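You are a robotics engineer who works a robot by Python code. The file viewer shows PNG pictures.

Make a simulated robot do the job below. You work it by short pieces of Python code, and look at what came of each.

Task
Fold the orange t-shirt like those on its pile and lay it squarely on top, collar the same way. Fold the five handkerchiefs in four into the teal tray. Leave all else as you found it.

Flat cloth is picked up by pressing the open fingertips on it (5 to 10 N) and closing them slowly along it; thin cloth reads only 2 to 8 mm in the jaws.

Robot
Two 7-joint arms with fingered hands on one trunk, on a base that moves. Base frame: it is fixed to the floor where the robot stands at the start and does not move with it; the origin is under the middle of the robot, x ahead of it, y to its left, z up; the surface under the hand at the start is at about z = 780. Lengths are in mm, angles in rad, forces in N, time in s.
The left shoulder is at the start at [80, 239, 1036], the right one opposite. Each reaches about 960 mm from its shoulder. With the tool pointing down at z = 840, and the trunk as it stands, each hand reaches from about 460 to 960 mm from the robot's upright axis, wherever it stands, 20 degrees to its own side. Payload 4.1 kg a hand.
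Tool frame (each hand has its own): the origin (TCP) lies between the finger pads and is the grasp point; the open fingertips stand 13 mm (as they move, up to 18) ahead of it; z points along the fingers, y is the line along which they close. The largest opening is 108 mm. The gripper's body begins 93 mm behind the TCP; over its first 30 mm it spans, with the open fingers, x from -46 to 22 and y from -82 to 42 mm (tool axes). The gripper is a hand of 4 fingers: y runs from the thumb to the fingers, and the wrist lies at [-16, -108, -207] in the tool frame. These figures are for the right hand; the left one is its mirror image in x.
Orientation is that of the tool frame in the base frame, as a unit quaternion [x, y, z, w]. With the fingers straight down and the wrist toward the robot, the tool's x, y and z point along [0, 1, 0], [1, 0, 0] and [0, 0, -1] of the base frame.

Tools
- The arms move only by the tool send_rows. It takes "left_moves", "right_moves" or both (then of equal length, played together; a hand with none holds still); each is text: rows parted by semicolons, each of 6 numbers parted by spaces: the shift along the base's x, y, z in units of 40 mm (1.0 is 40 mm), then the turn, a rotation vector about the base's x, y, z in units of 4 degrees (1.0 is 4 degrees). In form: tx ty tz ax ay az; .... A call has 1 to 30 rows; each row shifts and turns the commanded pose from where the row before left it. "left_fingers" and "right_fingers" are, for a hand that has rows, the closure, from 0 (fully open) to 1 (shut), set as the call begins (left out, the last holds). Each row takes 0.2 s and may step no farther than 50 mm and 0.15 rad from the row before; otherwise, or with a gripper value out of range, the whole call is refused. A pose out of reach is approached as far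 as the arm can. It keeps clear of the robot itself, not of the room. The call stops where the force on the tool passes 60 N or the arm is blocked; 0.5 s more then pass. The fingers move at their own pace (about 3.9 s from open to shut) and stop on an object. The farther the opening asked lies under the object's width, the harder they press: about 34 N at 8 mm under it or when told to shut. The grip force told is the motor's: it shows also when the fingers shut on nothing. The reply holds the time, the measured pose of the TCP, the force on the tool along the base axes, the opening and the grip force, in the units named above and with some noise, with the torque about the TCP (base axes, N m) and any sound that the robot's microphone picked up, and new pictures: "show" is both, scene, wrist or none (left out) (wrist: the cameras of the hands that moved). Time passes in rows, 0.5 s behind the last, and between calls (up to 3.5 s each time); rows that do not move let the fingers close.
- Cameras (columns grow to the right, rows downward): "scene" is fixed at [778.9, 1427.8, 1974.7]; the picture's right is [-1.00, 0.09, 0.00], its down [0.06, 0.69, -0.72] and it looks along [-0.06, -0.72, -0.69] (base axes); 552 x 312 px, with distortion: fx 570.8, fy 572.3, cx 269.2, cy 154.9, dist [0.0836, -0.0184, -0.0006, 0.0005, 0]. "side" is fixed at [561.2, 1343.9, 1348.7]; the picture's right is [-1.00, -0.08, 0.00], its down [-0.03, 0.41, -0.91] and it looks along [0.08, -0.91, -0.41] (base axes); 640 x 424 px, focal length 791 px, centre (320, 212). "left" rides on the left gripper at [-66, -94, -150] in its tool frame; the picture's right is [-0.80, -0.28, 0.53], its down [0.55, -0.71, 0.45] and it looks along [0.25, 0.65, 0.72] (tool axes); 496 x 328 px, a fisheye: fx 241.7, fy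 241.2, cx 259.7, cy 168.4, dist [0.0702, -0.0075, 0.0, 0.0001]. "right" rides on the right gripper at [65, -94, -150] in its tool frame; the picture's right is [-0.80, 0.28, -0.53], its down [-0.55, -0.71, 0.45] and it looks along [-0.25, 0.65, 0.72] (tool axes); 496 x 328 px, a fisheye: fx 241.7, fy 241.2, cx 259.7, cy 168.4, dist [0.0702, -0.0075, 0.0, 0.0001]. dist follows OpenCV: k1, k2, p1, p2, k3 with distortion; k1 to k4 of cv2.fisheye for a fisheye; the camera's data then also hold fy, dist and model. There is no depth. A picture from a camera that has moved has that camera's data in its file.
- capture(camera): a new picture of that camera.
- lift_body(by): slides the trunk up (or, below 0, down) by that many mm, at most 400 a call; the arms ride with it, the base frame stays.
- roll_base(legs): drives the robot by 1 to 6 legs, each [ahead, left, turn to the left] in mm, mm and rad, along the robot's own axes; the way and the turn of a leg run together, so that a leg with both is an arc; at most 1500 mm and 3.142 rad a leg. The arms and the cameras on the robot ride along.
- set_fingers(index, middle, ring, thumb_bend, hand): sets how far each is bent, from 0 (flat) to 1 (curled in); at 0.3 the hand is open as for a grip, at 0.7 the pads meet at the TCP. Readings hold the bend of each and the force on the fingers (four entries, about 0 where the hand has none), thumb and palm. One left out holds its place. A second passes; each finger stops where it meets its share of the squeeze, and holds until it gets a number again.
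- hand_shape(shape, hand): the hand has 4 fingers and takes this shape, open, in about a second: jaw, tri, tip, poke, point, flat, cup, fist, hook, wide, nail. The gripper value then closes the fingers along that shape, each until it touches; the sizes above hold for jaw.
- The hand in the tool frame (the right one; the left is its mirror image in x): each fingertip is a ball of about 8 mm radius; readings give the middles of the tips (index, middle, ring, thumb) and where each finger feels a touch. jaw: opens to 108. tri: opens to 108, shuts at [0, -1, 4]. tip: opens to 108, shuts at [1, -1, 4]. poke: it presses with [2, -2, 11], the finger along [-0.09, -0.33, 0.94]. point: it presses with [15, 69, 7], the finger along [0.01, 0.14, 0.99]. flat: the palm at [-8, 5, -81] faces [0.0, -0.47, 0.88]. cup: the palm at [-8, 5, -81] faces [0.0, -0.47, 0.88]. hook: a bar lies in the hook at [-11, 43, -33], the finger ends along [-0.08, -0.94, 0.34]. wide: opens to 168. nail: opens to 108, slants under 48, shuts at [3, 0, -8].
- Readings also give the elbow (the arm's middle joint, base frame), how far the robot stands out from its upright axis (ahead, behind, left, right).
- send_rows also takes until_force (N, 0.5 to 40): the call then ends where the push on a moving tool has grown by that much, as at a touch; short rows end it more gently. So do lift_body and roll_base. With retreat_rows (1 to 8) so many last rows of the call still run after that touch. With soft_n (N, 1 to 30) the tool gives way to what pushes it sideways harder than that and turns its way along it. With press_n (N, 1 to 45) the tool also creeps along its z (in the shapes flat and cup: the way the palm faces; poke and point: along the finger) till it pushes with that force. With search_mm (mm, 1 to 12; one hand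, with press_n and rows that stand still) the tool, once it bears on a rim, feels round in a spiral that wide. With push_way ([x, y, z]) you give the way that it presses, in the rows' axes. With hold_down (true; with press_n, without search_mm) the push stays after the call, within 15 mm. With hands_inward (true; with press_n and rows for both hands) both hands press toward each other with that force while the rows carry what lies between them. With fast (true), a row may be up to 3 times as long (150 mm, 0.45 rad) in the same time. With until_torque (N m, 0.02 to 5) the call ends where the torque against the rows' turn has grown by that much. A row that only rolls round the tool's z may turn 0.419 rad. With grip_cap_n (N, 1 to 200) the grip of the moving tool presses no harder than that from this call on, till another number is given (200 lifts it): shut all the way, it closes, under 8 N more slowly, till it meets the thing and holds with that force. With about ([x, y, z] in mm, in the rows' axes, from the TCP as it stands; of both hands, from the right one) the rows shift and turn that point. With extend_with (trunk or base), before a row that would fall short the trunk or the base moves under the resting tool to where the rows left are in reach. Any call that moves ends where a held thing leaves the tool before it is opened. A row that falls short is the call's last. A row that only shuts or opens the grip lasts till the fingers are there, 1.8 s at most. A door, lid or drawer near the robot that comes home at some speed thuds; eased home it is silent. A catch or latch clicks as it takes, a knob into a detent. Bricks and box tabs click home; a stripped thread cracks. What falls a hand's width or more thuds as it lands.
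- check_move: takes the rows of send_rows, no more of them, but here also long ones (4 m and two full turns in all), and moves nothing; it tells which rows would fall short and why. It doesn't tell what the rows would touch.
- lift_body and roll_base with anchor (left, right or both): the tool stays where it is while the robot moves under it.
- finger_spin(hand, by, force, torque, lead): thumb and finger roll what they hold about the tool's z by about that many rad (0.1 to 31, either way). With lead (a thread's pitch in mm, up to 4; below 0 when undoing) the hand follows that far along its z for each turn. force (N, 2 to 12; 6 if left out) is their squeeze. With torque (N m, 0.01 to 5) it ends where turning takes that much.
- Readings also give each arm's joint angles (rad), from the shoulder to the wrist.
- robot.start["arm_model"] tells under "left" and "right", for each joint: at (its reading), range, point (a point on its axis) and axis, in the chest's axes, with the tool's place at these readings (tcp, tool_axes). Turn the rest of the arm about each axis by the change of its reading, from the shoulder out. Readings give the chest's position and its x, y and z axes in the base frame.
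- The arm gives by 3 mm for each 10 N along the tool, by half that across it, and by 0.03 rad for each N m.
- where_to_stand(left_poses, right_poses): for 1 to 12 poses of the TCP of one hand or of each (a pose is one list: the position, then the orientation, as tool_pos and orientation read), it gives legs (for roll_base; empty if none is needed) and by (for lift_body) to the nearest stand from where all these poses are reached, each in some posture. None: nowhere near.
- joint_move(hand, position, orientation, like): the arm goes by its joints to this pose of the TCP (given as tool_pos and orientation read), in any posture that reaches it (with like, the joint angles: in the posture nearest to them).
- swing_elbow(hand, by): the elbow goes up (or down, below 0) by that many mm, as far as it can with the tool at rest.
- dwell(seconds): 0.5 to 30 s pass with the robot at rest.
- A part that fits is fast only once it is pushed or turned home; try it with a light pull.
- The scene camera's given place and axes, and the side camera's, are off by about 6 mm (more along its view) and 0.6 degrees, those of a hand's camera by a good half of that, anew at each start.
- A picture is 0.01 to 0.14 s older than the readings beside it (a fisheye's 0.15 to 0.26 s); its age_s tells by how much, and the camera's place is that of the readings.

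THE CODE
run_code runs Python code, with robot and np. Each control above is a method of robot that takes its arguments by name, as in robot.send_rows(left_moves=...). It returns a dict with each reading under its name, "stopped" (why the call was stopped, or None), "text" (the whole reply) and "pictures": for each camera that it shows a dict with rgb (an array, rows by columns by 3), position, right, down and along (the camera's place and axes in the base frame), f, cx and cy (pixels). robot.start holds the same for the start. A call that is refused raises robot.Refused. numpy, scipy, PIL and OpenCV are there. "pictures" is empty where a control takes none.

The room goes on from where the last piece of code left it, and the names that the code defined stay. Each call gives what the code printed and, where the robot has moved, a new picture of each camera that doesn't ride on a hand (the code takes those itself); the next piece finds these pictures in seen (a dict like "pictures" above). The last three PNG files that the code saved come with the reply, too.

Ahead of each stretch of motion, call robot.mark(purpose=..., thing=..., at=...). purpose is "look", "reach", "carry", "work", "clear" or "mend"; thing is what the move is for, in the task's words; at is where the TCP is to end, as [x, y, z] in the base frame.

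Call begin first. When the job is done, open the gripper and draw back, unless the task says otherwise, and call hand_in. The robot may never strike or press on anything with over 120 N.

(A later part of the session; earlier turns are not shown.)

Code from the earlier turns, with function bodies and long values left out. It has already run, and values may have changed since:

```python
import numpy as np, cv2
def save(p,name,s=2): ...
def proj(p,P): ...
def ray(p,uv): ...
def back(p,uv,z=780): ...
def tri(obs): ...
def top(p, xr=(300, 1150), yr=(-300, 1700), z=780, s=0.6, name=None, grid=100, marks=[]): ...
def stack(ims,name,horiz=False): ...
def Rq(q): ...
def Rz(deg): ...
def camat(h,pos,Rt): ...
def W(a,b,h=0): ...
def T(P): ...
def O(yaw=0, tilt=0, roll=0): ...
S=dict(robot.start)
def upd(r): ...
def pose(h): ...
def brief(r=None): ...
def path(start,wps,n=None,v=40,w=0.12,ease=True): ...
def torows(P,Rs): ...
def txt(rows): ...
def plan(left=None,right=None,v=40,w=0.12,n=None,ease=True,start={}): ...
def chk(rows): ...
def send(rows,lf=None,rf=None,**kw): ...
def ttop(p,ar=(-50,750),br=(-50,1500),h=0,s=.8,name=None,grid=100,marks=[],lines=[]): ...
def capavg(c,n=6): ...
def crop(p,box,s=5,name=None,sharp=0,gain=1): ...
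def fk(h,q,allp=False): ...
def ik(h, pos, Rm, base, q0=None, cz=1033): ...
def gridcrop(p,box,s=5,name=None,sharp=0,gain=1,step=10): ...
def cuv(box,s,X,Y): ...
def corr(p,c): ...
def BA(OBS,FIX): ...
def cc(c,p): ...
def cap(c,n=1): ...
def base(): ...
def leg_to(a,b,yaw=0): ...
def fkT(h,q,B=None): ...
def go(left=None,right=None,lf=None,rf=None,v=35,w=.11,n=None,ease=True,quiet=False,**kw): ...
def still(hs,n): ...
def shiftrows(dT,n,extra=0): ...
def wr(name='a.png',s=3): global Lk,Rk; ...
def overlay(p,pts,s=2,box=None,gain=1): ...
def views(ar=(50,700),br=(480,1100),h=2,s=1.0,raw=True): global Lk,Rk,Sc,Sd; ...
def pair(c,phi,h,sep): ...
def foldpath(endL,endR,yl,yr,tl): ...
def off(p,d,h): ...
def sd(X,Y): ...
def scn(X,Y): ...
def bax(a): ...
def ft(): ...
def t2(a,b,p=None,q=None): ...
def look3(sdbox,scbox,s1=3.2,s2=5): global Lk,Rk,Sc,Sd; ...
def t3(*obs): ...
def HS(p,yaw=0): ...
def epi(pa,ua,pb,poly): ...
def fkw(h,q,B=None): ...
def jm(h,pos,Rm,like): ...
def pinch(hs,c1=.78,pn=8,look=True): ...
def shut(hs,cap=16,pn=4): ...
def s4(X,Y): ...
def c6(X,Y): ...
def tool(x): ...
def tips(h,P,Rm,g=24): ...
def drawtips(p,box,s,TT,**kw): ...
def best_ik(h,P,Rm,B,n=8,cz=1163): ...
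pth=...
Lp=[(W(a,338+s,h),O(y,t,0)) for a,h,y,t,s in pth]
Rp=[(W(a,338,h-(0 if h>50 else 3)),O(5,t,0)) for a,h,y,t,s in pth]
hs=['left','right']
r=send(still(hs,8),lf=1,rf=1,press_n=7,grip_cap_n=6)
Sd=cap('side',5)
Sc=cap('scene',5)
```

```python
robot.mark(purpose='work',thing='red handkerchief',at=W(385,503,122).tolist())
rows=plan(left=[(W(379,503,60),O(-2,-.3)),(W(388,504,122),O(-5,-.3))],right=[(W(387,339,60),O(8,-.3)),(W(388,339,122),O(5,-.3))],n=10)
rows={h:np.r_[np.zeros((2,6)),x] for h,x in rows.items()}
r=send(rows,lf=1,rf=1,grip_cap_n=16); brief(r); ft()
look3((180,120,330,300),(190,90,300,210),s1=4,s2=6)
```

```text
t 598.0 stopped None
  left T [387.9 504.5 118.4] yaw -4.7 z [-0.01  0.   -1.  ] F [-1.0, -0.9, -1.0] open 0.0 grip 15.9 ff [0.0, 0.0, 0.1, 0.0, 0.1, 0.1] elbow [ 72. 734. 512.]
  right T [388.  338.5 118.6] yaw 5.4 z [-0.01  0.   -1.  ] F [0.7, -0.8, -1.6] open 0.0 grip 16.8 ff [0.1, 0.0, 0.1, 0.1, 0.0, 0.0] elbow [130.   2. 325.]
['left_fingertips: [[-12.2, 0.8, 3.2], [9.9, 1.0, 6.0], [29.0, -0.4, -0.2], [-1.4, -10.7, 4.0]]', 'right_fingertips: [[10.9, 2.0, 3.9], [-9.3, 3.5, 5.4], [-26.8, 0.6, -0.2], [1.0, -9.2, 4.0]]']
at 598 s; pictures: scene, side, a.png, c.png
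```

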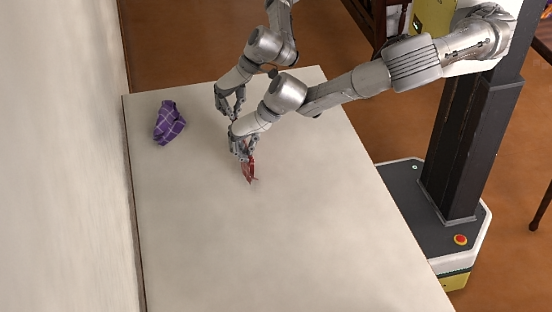

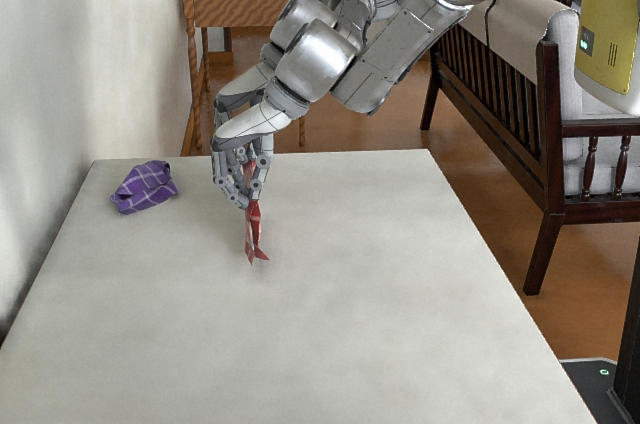

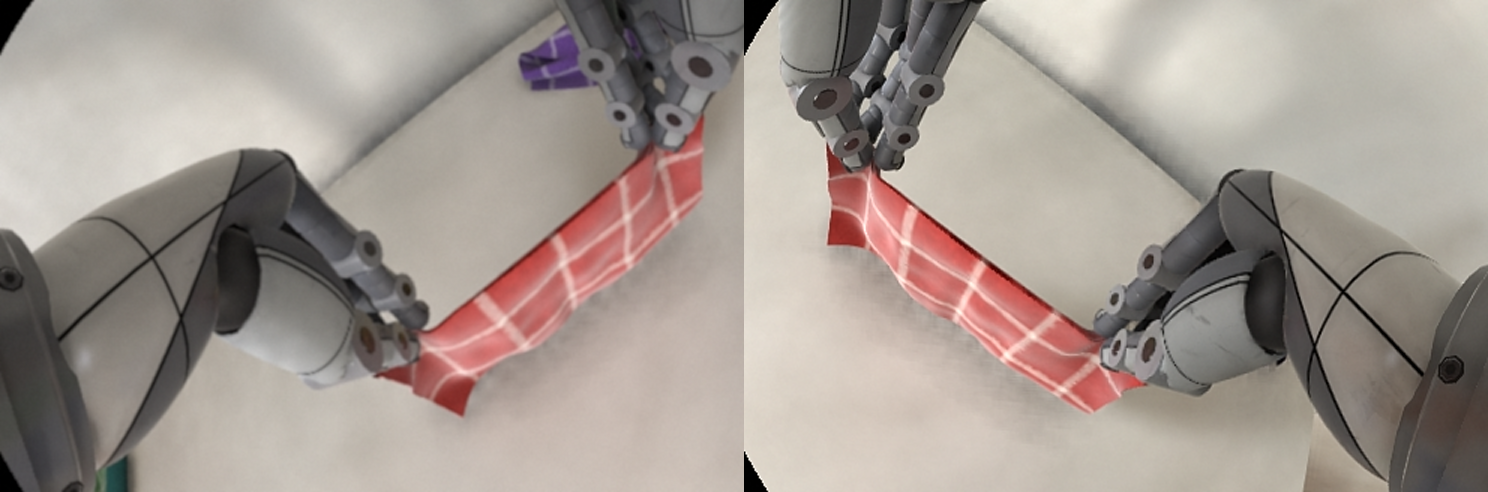

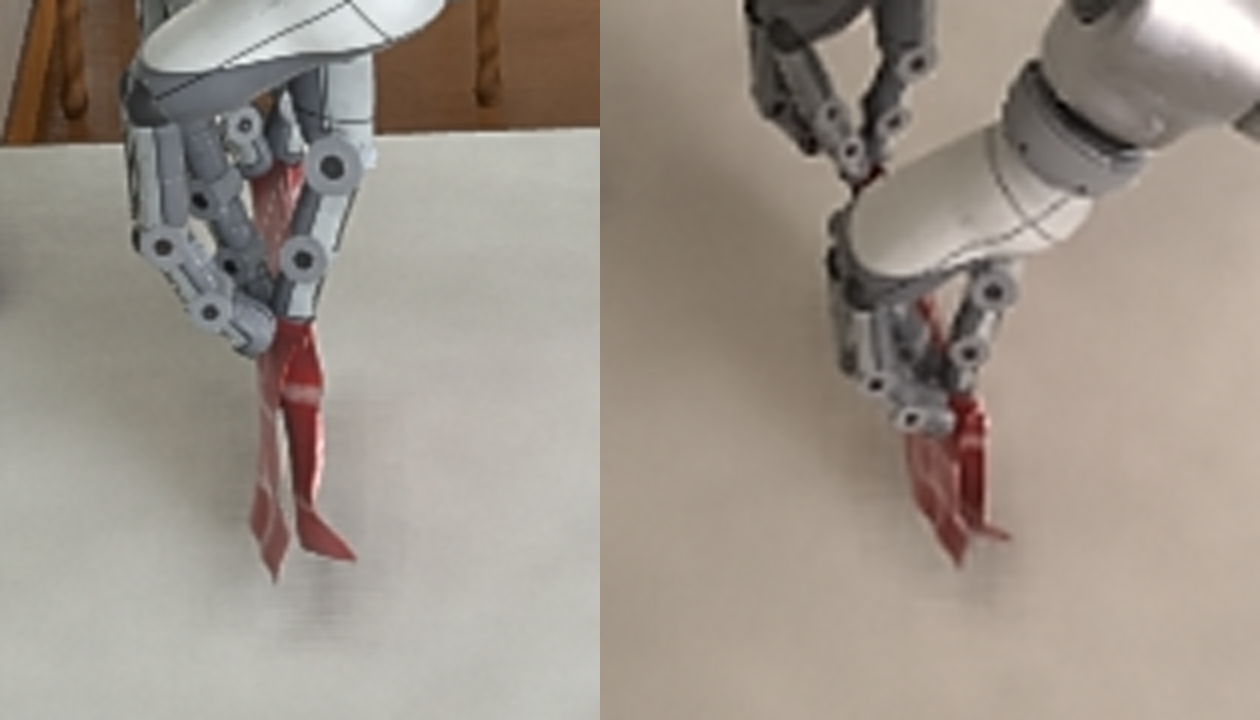

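```python
path_=[(372,102,0),(345,86,0),(312,68,2),(275,45,5),(235,20,7)]
go(left=[(W(a,504,h),O(-5,t)) for a,h,t in path_],right=[(W(a,339,h),O(5,t)) for a,h,t in path_],v=18)
views(ar=(100,450),br=(240,600),h=2,s=1.8)
```

```text
12 rows
t 601.7 stopped None
  left T [234.  504.3  19.5] yaw -5.3 z [ 0.12 -0.01 -0.99] F [1.1, -0.8, -0.1] open 0.0 grip 15.8 ff [0.1, 0.0, 0.1, 0.1, 0.0, 0.0] elbow [ 41. 801. 408.]
  right T [235.  339.3  19.3] yaw 4.8 z [ 0.12  0.01 -0.99] F [0.5, 1.3, -0.7] open 0.0 grip 16.7 ff [0.0, 0.1, 0.0, 0.1, 0.1, 0.0] elbow [ 91. -28. 228.]
at 602 s; pictures: scene, side, a.png, b.png
```

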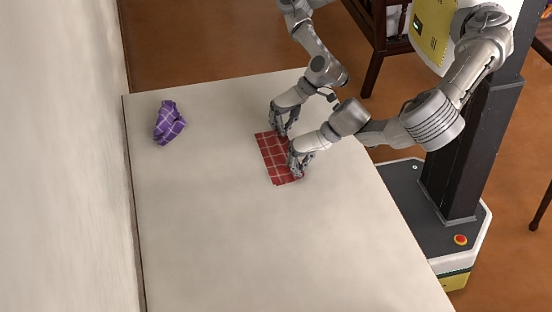

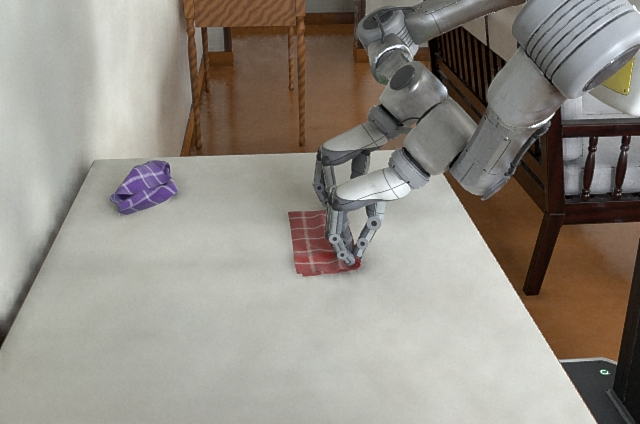

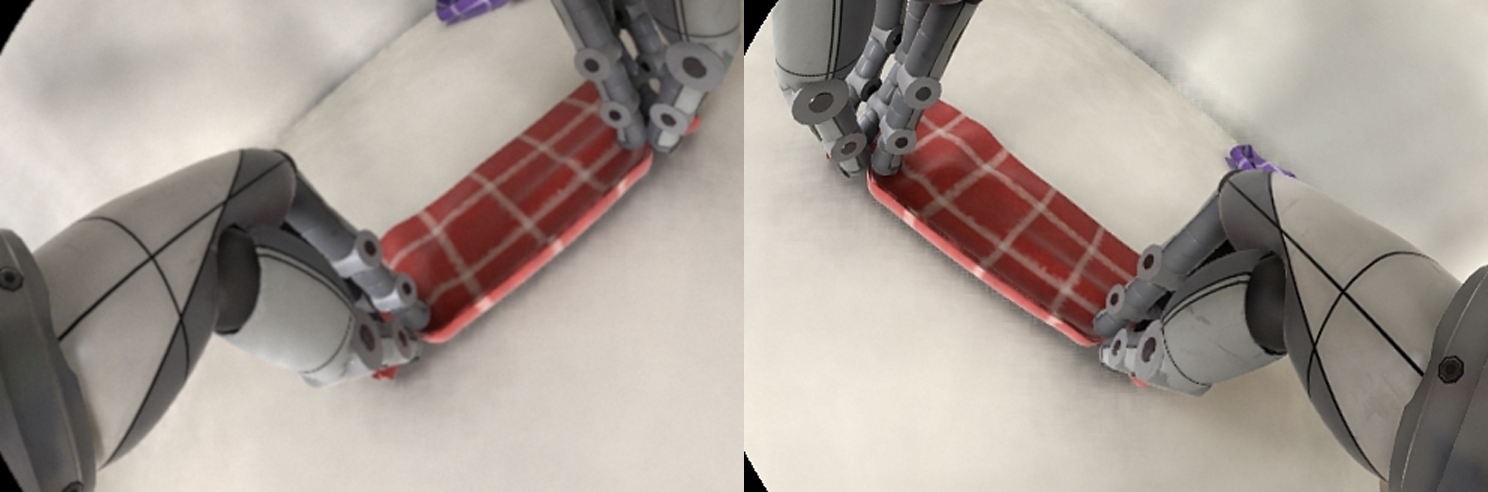

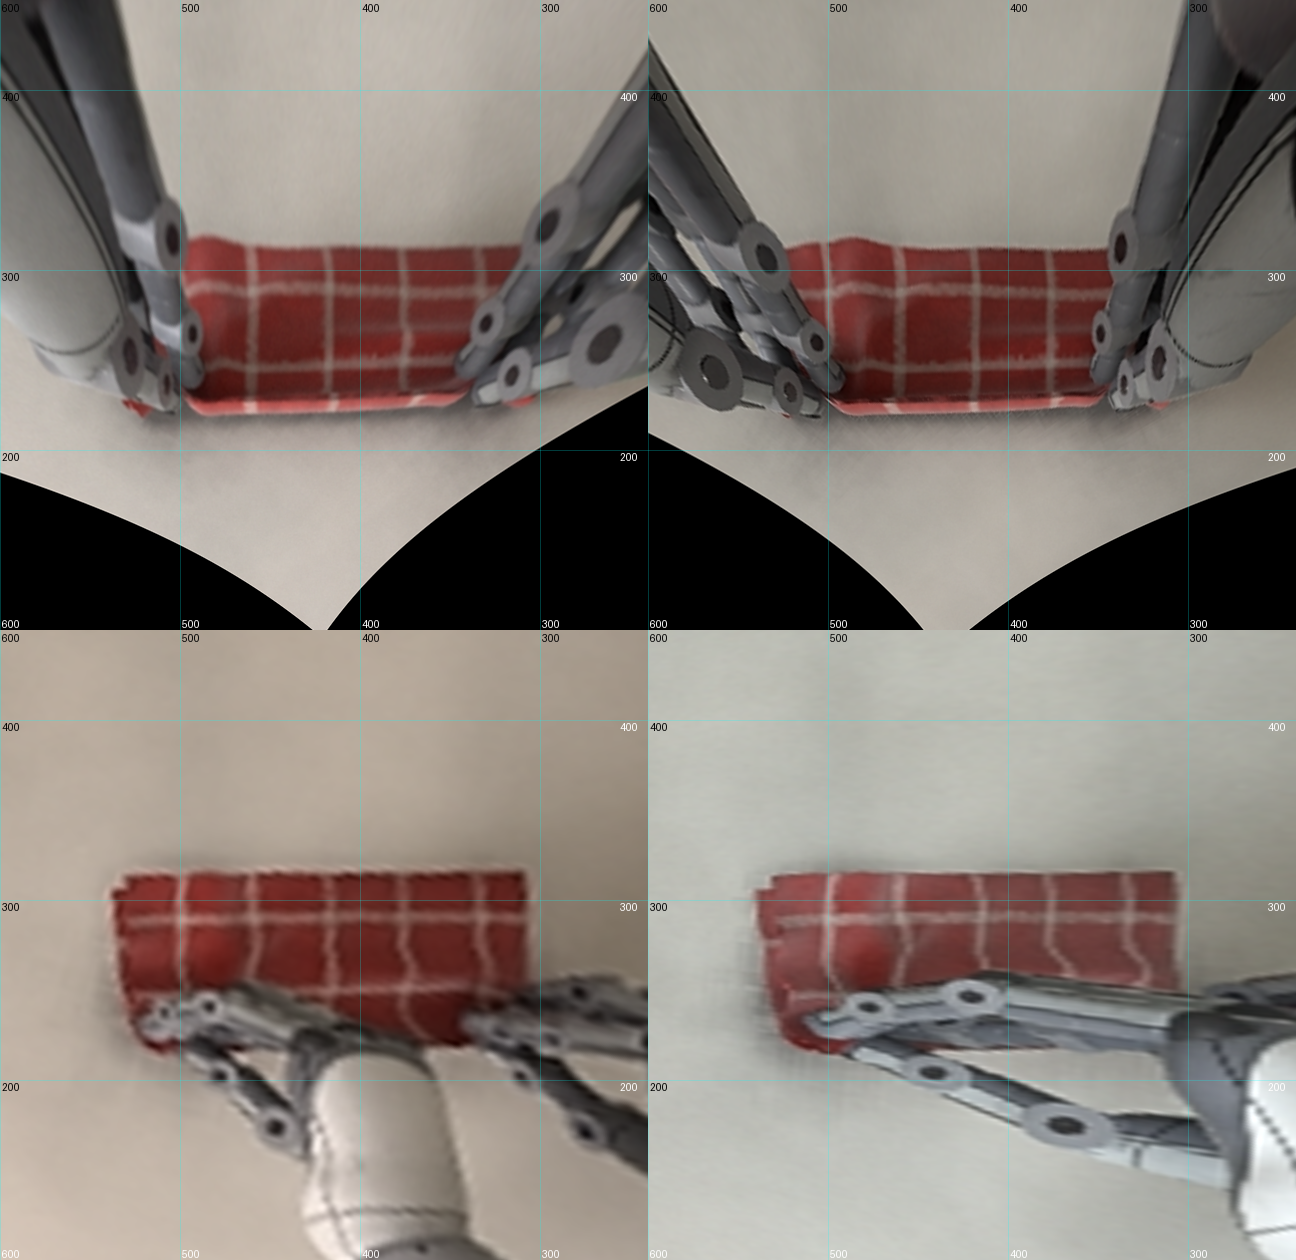

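```python
robot.mark(purpose='clear',thing='red handkerchief',at=W(200,500,75).tolist())
go(left=[(W(180,504,18),O(-5,5))],right=[(W(180,339,18),O(5,5))],lf=.6,rf=.6,n=9,ease=False)
go(left=[(W(180,504,50),O(-12,3)),(W(205,490,82),O(-25,2))],right=[(W(180,337,50),O(6,3)),(W(215,315,90),O(8,2))],n=5)
views(ar=(100,450),br=(240,600),h=2,s=1.8)
stack([gridcrop(Sd,(275,195,395,290),6,sharp=.6),gridcrop(Sc,(245,115,325,195),7,sharp=.6)],'c.png',True)
```

```text
9 rows
t 604.1 stopped None
  left T [180.2 504.5  17.7] yaw -5.2 z [ 0.08 -0.01 -1.  ] F [0.7, 1.2, -0.9] open 43.5 grip 0.0 ff [0.0, 0.0, 0.1, 0.1, 0.0, 0.0] elbow [ 31. 813. 403.]
  right T [180.4 338.6  18.8] yaw 4.9 z [ 0.08  0.01 -1.  ] F [1.7, -1.7, -0.9] open 43.5 grip 0.0 ff [0.0, 0.0, 0.0, 0.0, 0.1, 0.1] elbow [ 83. -27. 215.]
5 rows
t 606.3 stopped None
  left T [206.3 489.5  82. ] yaw -24.9 z [ 0.03 -0.02 -1.  ] F [-0.9, 1.8, -0.1] open 43.5 grip 0.1 ff [0.0, 0.0, 0.1, 0.0, 0.0, 0.0] elbow [ 13. 819. 476.]
  right T [214.6 315.1  89.6] yaw 8.1 z [ 0.04  0.01 -1.  ] F [1.8, -1.3, -1.4] open 43.5 grip 0.1 ff [0.0, 0.0, 0.0, 0.0, 0.0, 0.0] elbow [ 98. -59. 271.]
at 606 s; pictures: scene, side, a.png, b.png, c.png
```

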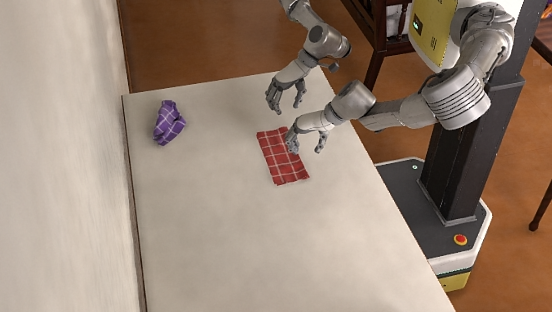

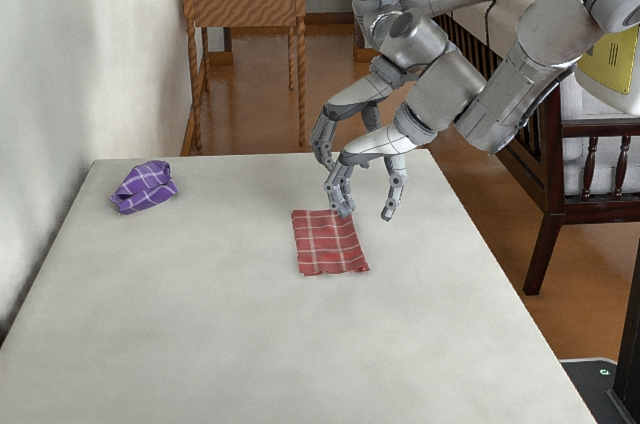

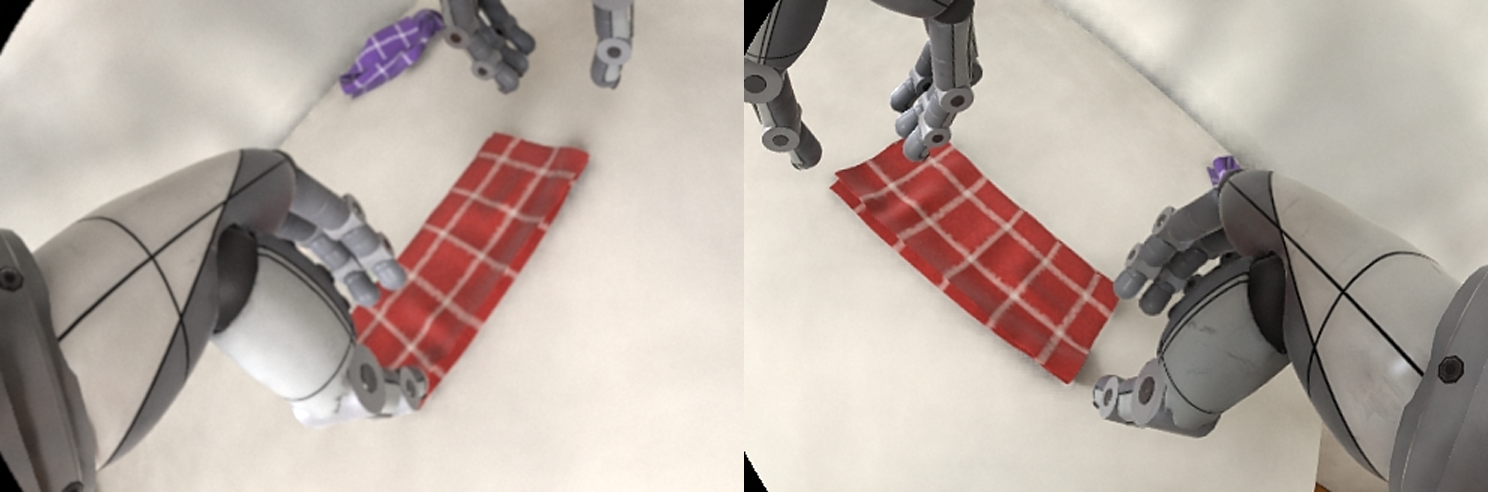

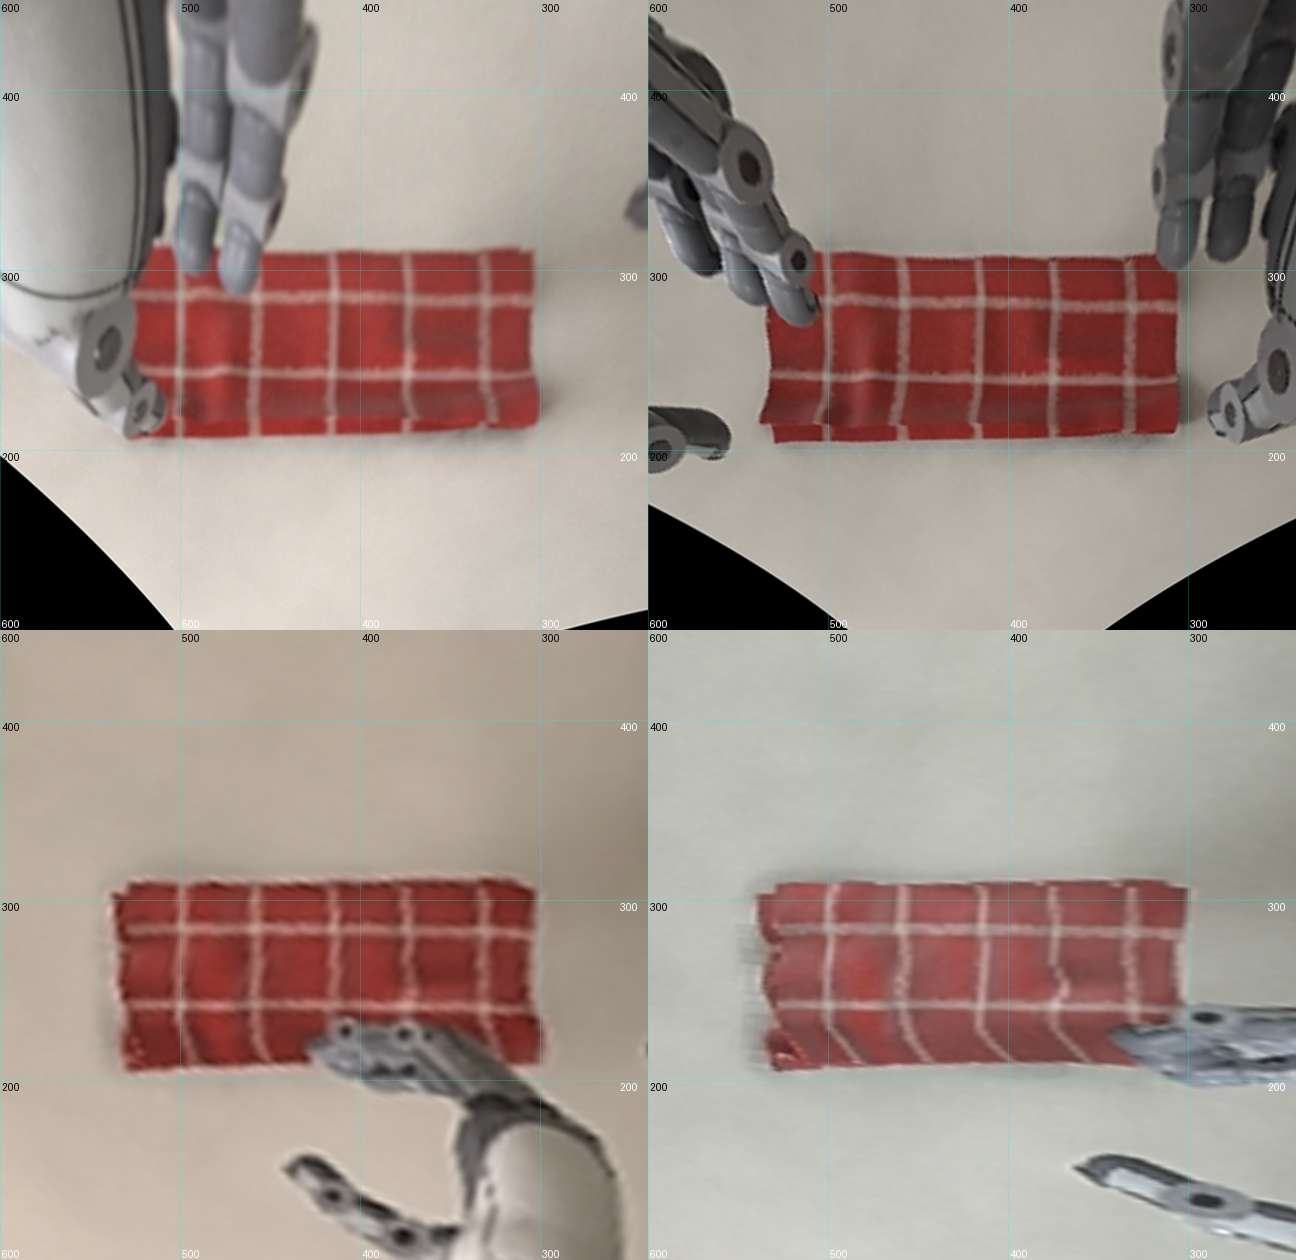

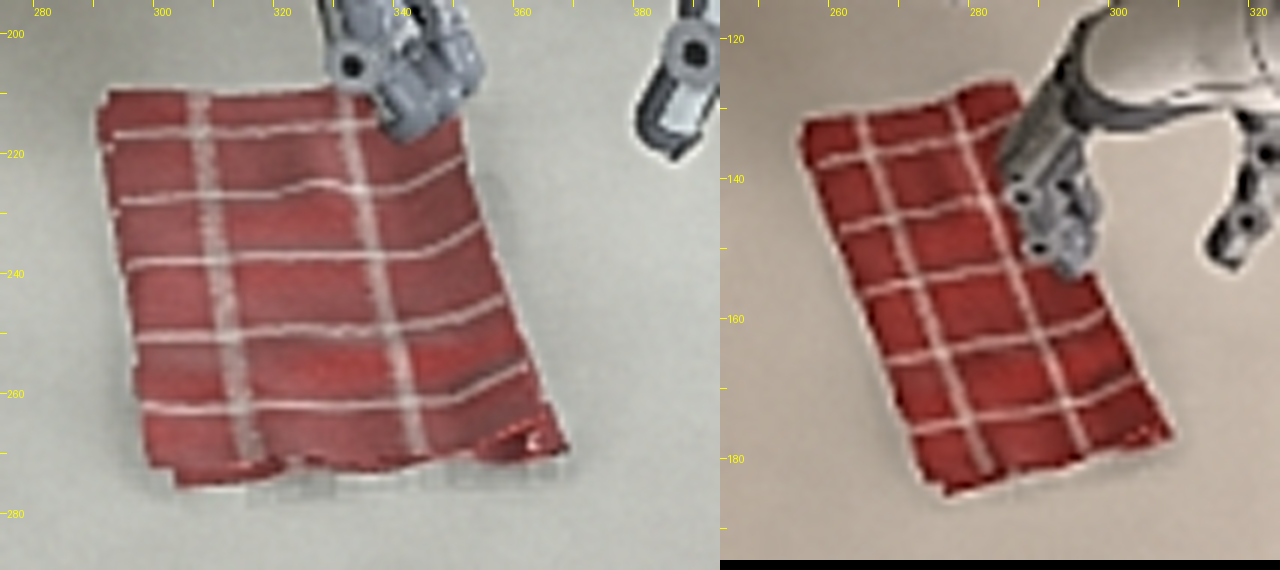

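```python
robot.mark(purpose='reach',thing='red handkerchief',at=W(242,419,13).tolist())
go(left=[(W(232,435,68),O(-68,0)),(W(242,419,40),O(-89.5,-.3)),(W(242,419,15),O(-89.5,-.3))],
   right=[(W(260,240,150),O(15,0)),(W(280,215,170),O(20,0))],lf=.58,rf=.6)
r=send(still(['left'],3),press_n=8); brief(r); ft()
r=send(still(['left'],8),lf=1,press_n=7,grip_cap_n=6); brief(r); ft()
wr('a.png')
Sd=cap('side',6);Sc=cap('scene',6)
stack([gridcrop(Sd,(275,195,395,290),6,sharp=.6),gridcrop(Sc,(245,115,325,195),7,sharp=.6)],'c.png',True)
```

```text
13 rows
t 610.0 stopped None
  left T [241.3 419.8  14.9] yaw -89.5 z [-0. -0. -1.] F [0.5, 0.8, -0.2] open 44.8 grip 0.1 ff [0.0, 0.0, 0.1, 0.1, 0.0, 0.0] elbow [ 97. 715. 461.]
  right T [280.1 215.2 169.8] yaw 19.9 z [-0. -0. -1.] F [2.3, 1.2, -1.1] open 43.5 grip 0.0 ff [0.1, 0.0, 0.0, 0.0, 0.0, 0.0] elbow [  65. -158.  358.]
t 611.0 stopped None
  left T [241.1 418.7  11.5] yaw -89.5 z [ 0.   -0.01 -1.  ] F [-0.5, 0.8, 11.6] open 45.5 grip 0.0 ff [0.0, 0.0, 0.1, 0.0, 0.0, 0.0] elbow [ 98. 715. 457.]
  right T [279.1 215.4 170. ] yaw 20.0 z [-0. -0. -1.] F [2.0, 1.1, -1.1] open 43.5 grip 0.1 ff [0.0, 0.1, 0.0, 0.1, 0.0, 0.0] elbow [  65. -158.  358.]
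['left_fingertips: [[-9.2, 29.2, 4.4], [10.5, 30.0, 4.6], [28.3, 30.3, 0.9], [3.1, -31.8, 3.0]]', 'right_fingertips: [[9.1, 29.4, 4.4], [-10.3, 30.0, 4.1], [-27.4, 30.2, 0.2], [-1.0, -29.5, 3.5]]']
t 615.5 stopped None
  left T [241.9 419.3  12.6] yaw -89.5 z [ 0.  0. -1.] F [-0.7, 2.5, 7.2] open 0.0 grip 6.5 ff [0.1, 0.0, 0.0, 0.1, 0.0, 0.1] elbow [ 98. 713. 460.]
  right T [279.5 215.4 169.9] yaw 20.0 z [-0. -0. -1.] F [1.8, 1.2, -0.9] open 43.5 grip 0.0 ff [0.0, 0.1, 0.0, 0.1, 0.1, 0.1] elbow [  65. -158.  358.]
['left_fingertips: [[-9.4, 3.6, 3.9], [9.8, 2.1, 5.3], [27.7, 0.7, -0.3], [-0.1, -12.5, 3.9]]', 'right_fingertips: [[9.1, 29.4, 4.4], [-10.3, 30.0, 4.1], [-27.4, 30.2, 0.2], [-1.0, -29.5, 3.5]]']
at 615 s; pictures: scene, side, a.png, c.png
```

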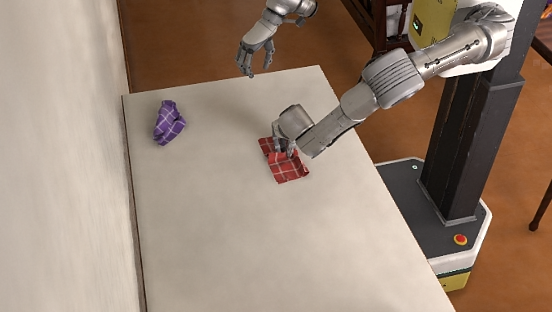

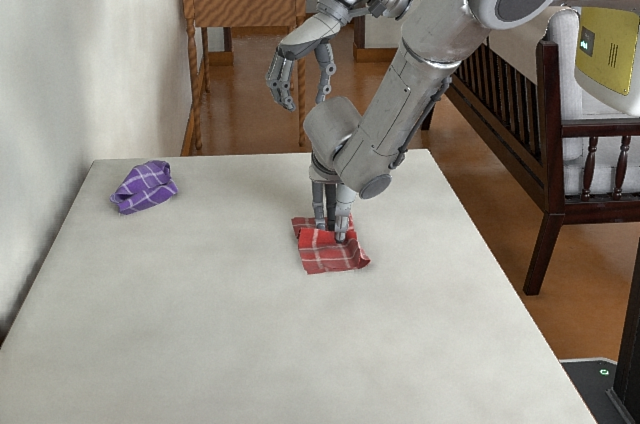

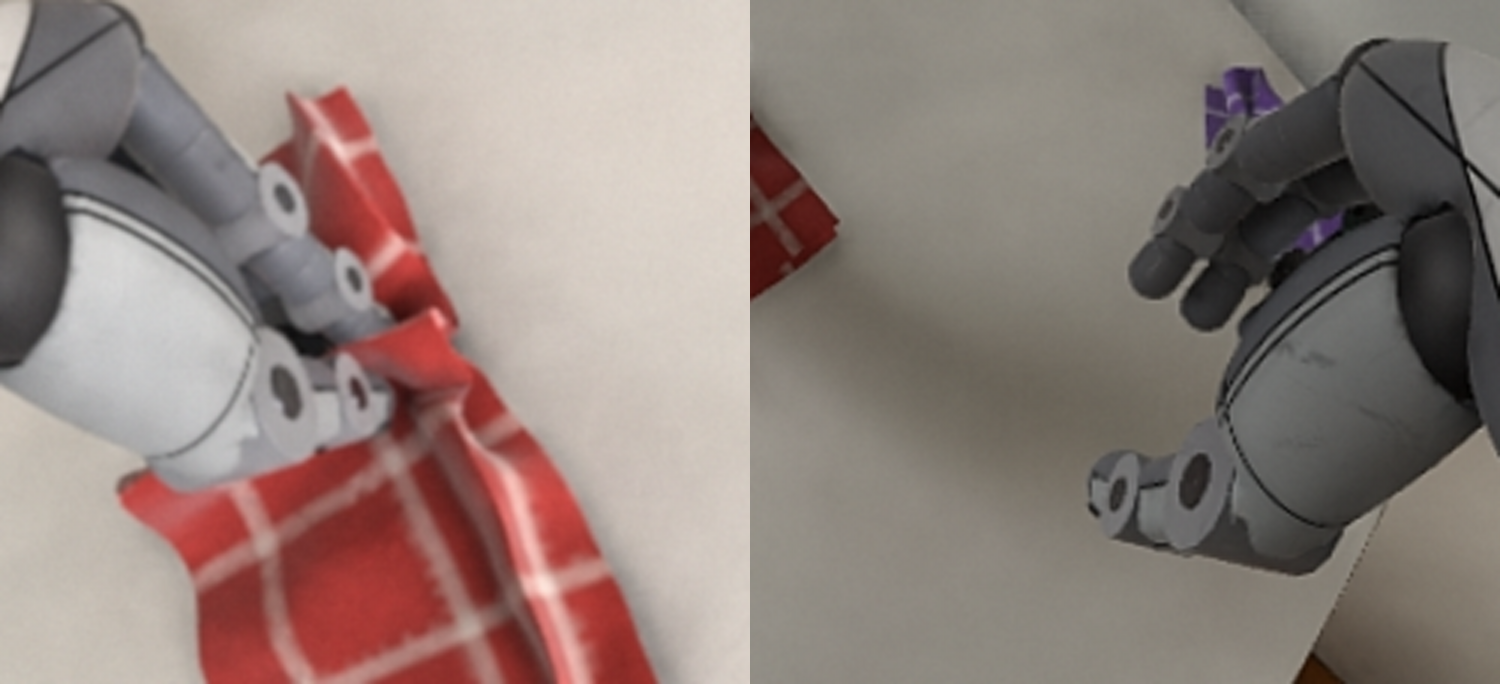

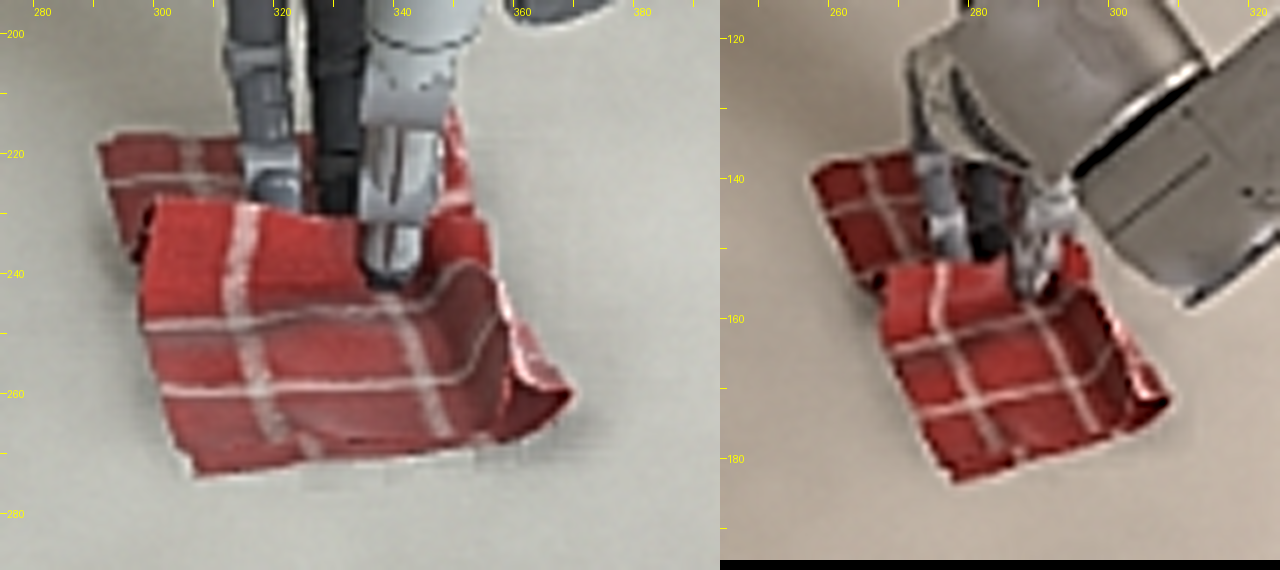

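```python
robot.mark(purpose='work',thing='red handkerchief',at=W(250,419,150).tolist())
go(left=[(W(243,419,80),O(-89.5,-.3)),(W(256,419,152),O(-88,-.3))],lf=1,grip_cap_n=16,n=10)
Lk=cap('left',3);Rk=cap('right',3);Sd=cap('side',6);Sc=cap('scene',6)
stack([gridcrop(Lk,(190,165,375,328),4.2,sharp=.6),gridcrop(Rk,(0,30,160,190),4.5,sharp=.6,gain=1.6)],'a.png',True)
stack([gridcrop(Sd,(276,130,376,240),7,sharp=.7),gridcrop(Sc,(247,95,312,170),10,sharp=.7)],'c.png',True); print(np.round(S['left_joint angles'],2))
```

```text
10 rows
t 618.0 stopped None
  left T [255.6 419.5 148.6] yaw -87.9 z [-0.  0. -1.] F [0.9, 0.2, -0.7] open 0.0 grip 16.4 ff [0.1, 0.1, 0.0, 0.0, 0.1, 0.1] elbow [ 65. 718. 554.]
  right T [279.7 215.4 169.4] yaw 20.0 z [-0. -0. -1.] F [1.6, 0.3, 0.0] open 43.5 grip 0.0 ff [0.0, 0.0, 0.0, 0.0, 0.0, 0.0] elbow [  65. -158.  358.]
[ 1.92  0.96 -2.37  1.76 -0.02  0.5   1.44]
at 618 s; pictures: scene, side, a.png, c.png
```

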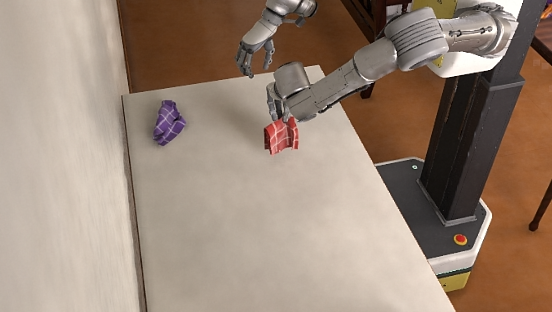

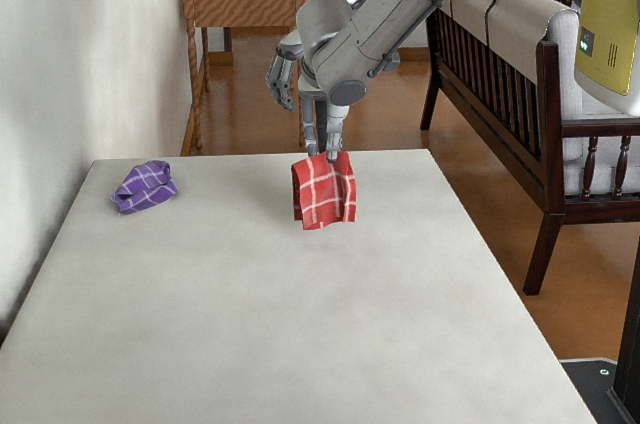

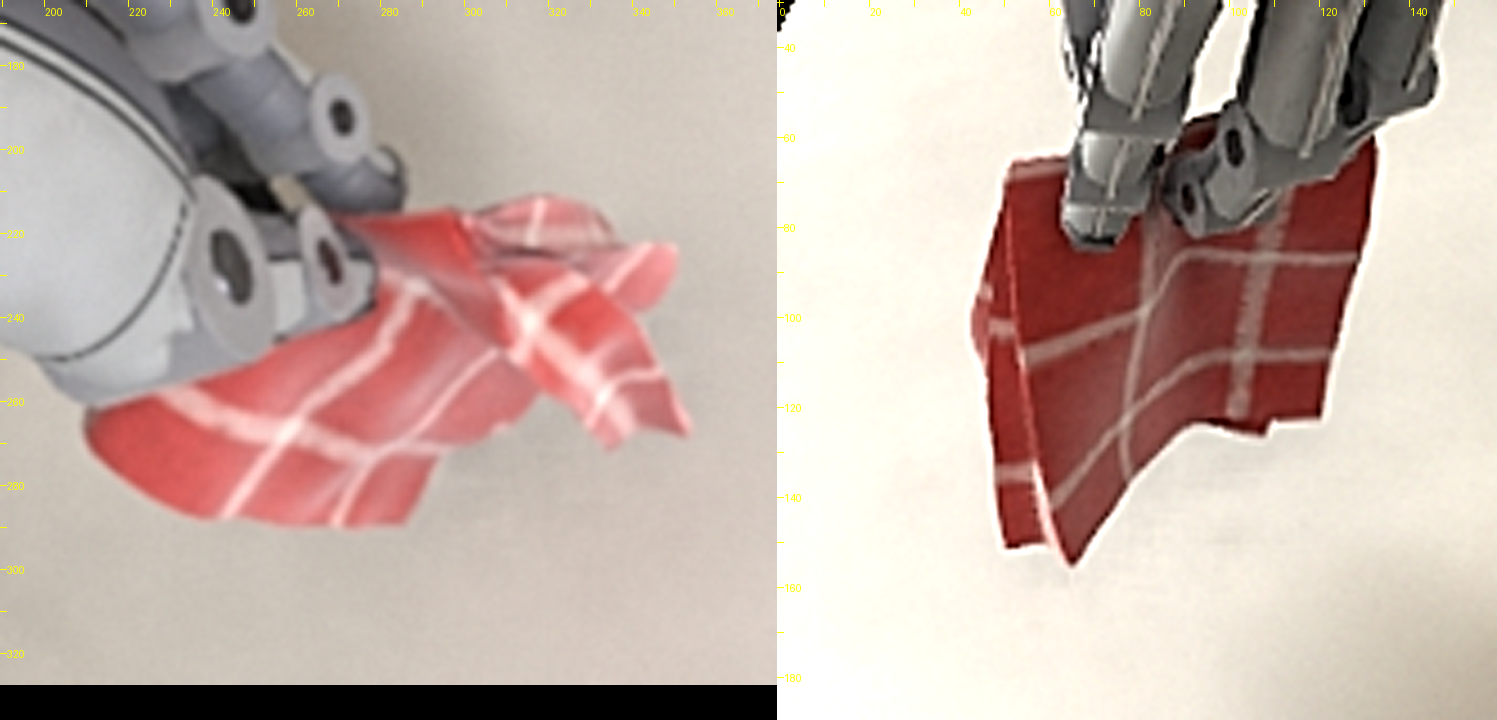

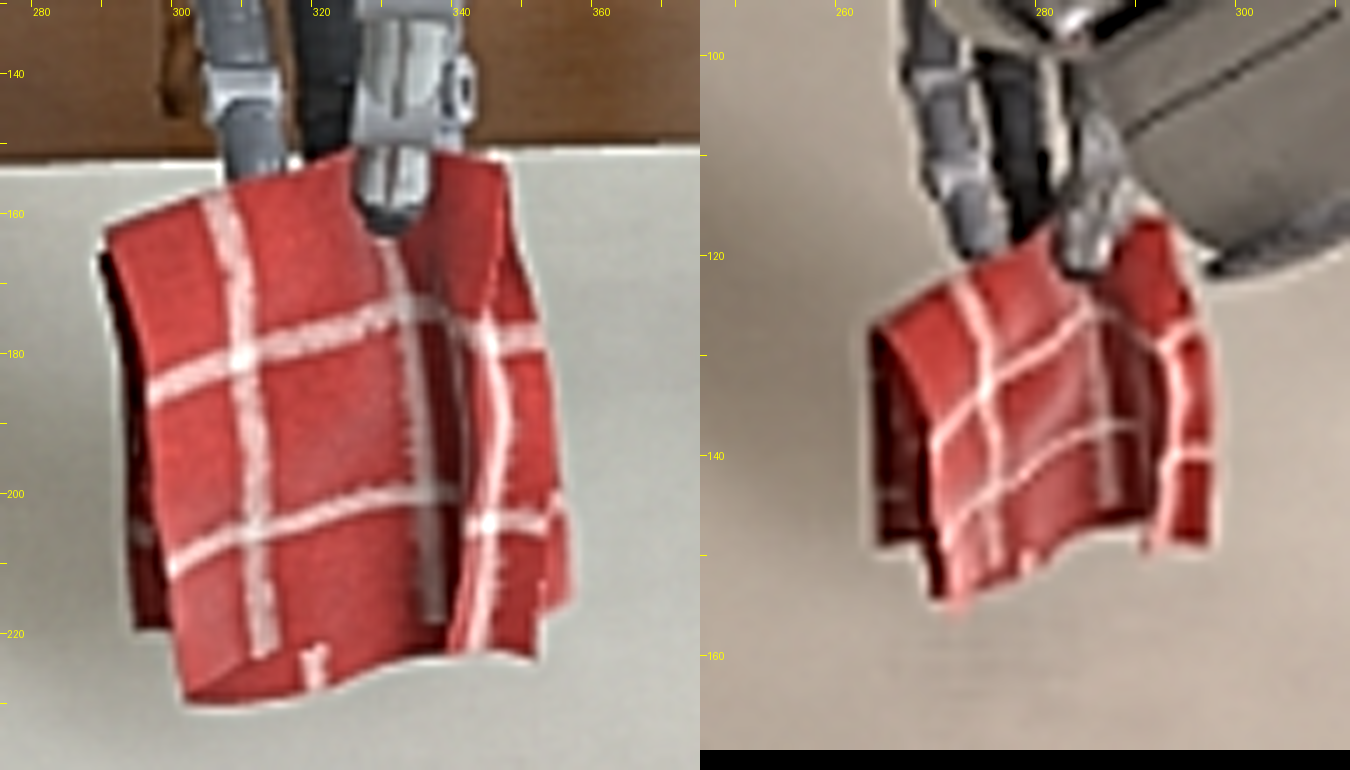

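```python
b0=base(); dB=np.array([b0[0]+328,b0[1]-995])
pl=np.array([388,1187])+dB; pr=np.array([420,975])+dB; print(pl,pr)
turn=[(W(300,445,178),O(-62,10)),(W(350,478,195),O(-30,10)),(W(pl[0],pl[1],200),O(-6,4))]
lay=[(W(a+dB[0],1187+dB[1],h),O(-6,t)) for a,h,t in [(410,165,2),(445,135,0),(475,112,0),(510,86,0),(545,56,-2),(565,56,0)]]
r1=plan(left=turn,v=32,w=.1)['left']; r2=plan(left=lay,v=35,start={'left':turn[-1]})['left']
print(len(r1),len(r2)); print(chk({'left':np.r_[r1,r2][:30]}))
for P,Rm in turn:
    print(best_ik('left',P,Rm,b0,n=1))
```

```text
[383.77996597 499.20602043] [415.77996597 287.20602043]
17 8
every row is in reach
left fingertips at the last pose, as now bent (base frame): [[931.0, 326.0, 833.0], [927.0, 340.0, 833.0], [925.0, 358.0, 838.0], [916.0, 329.0, 834.0]]
(np.float64(0.3388866023100383), array([ 1.80329998,  1.12539513, -2.2267434 ,  1.83117233,  0.10719462,
        0.20626454,  1.55227072]))
(np.float64(0.2168639364616194), array([ 1.93315027,  1.09493479, -2.34876606,  1.91058777,  0.2342883 ,
       -0.22941504,  1.88641157]))
(np.float64(0.050000000000000266), array([ 2.0996838 ,  0.90198781, -2.51563   ,  1.88348331,  0.70913277,
       -0.41023768,  1.96244915]))
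at 620 s; pictures: scene, side
```

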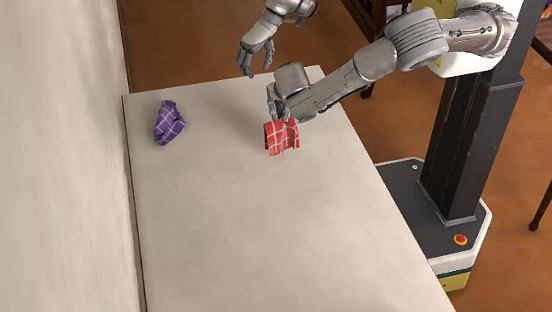

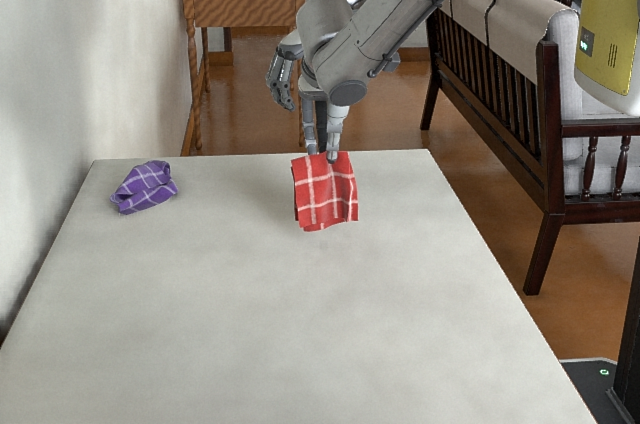

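```python
robot.mark(purpose='carry',thing='red handkerchief',at=W(388,1187,200).tolist())
go(left=turn,right=[(W(340,240,170),O(22,0)),(W(pr[0],pr[1],160),O(25,0))],v=32,w=.10); print(np.round(S['left_joint angles'],2))
r=upd(robot.roll_base(legs=[leg_to(-328,995,0)])); brief(r); print(base())
Lk=cap('left',3);Rk=cap('right',3)
stack([crop(Lk,(0,0,496,328),1.5,gain=1.1),crop(Rk,(0,0,496,328),1.5,gain=1.3)],'a.png',True)
stack([ttop(p,ar=(400,650),br=(1080,1330),s=2.8,h=22,grid=50) for p in (Lk,Rk)],'b.png',True)
```

```text
17 rows
t 624.5 stopped None
  left T [383.7 499.1 200.1] yaw -6.0 z [ 0.07 -0.01 -1.  ] F [0.6, -0.4, -0.8] open 0.0 grip 16.5 ff [0.0, 0.1, 0.1, 0.0, 0.1, 0.1] elbow [ 44. 723. 585.]
  right T [415.6 287.  160.8] yaw 25.4 z [ 0.  0. -1.] F [1.8, 0.7, -0.7] open 43.5 grip 0.0 ff [0.0, 0.0, 0.0, 0.1, 0.1, 0.1] elbow [120. -53. 354.]
[ 2.01  1.   -2.32  1.94  0.81 -0.57  1.77]
t 629.0 stopped None
  left T [ 386.6 1204.3  200.1] yaw -5.8 z [ 0.07 -0.01 -1.  ] F [0.1, 0.0, -0.2] open 0.0 grip 16.2 ff [0.0, 0.0, 0.0, 0.0, 0.0, 0.1] elbow [  47. 1427.  585.]
  right T [419.  992.3 160.7] yaw 25.5 z [-0. -0. -1.] F [1.1, 0.0, -1.6] open 43.5 grip 0.1 ff [0.0, 0.1, 0.0, 0.0, 0.1, 0.1] elbow [124. 651. 354.]
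(np.float64(-326.9336801243104), np.float64(1008.8502211926086), np.float64(0.31216985576324063))
at 629 s; pictures: scene, side, a.png, b.png
```

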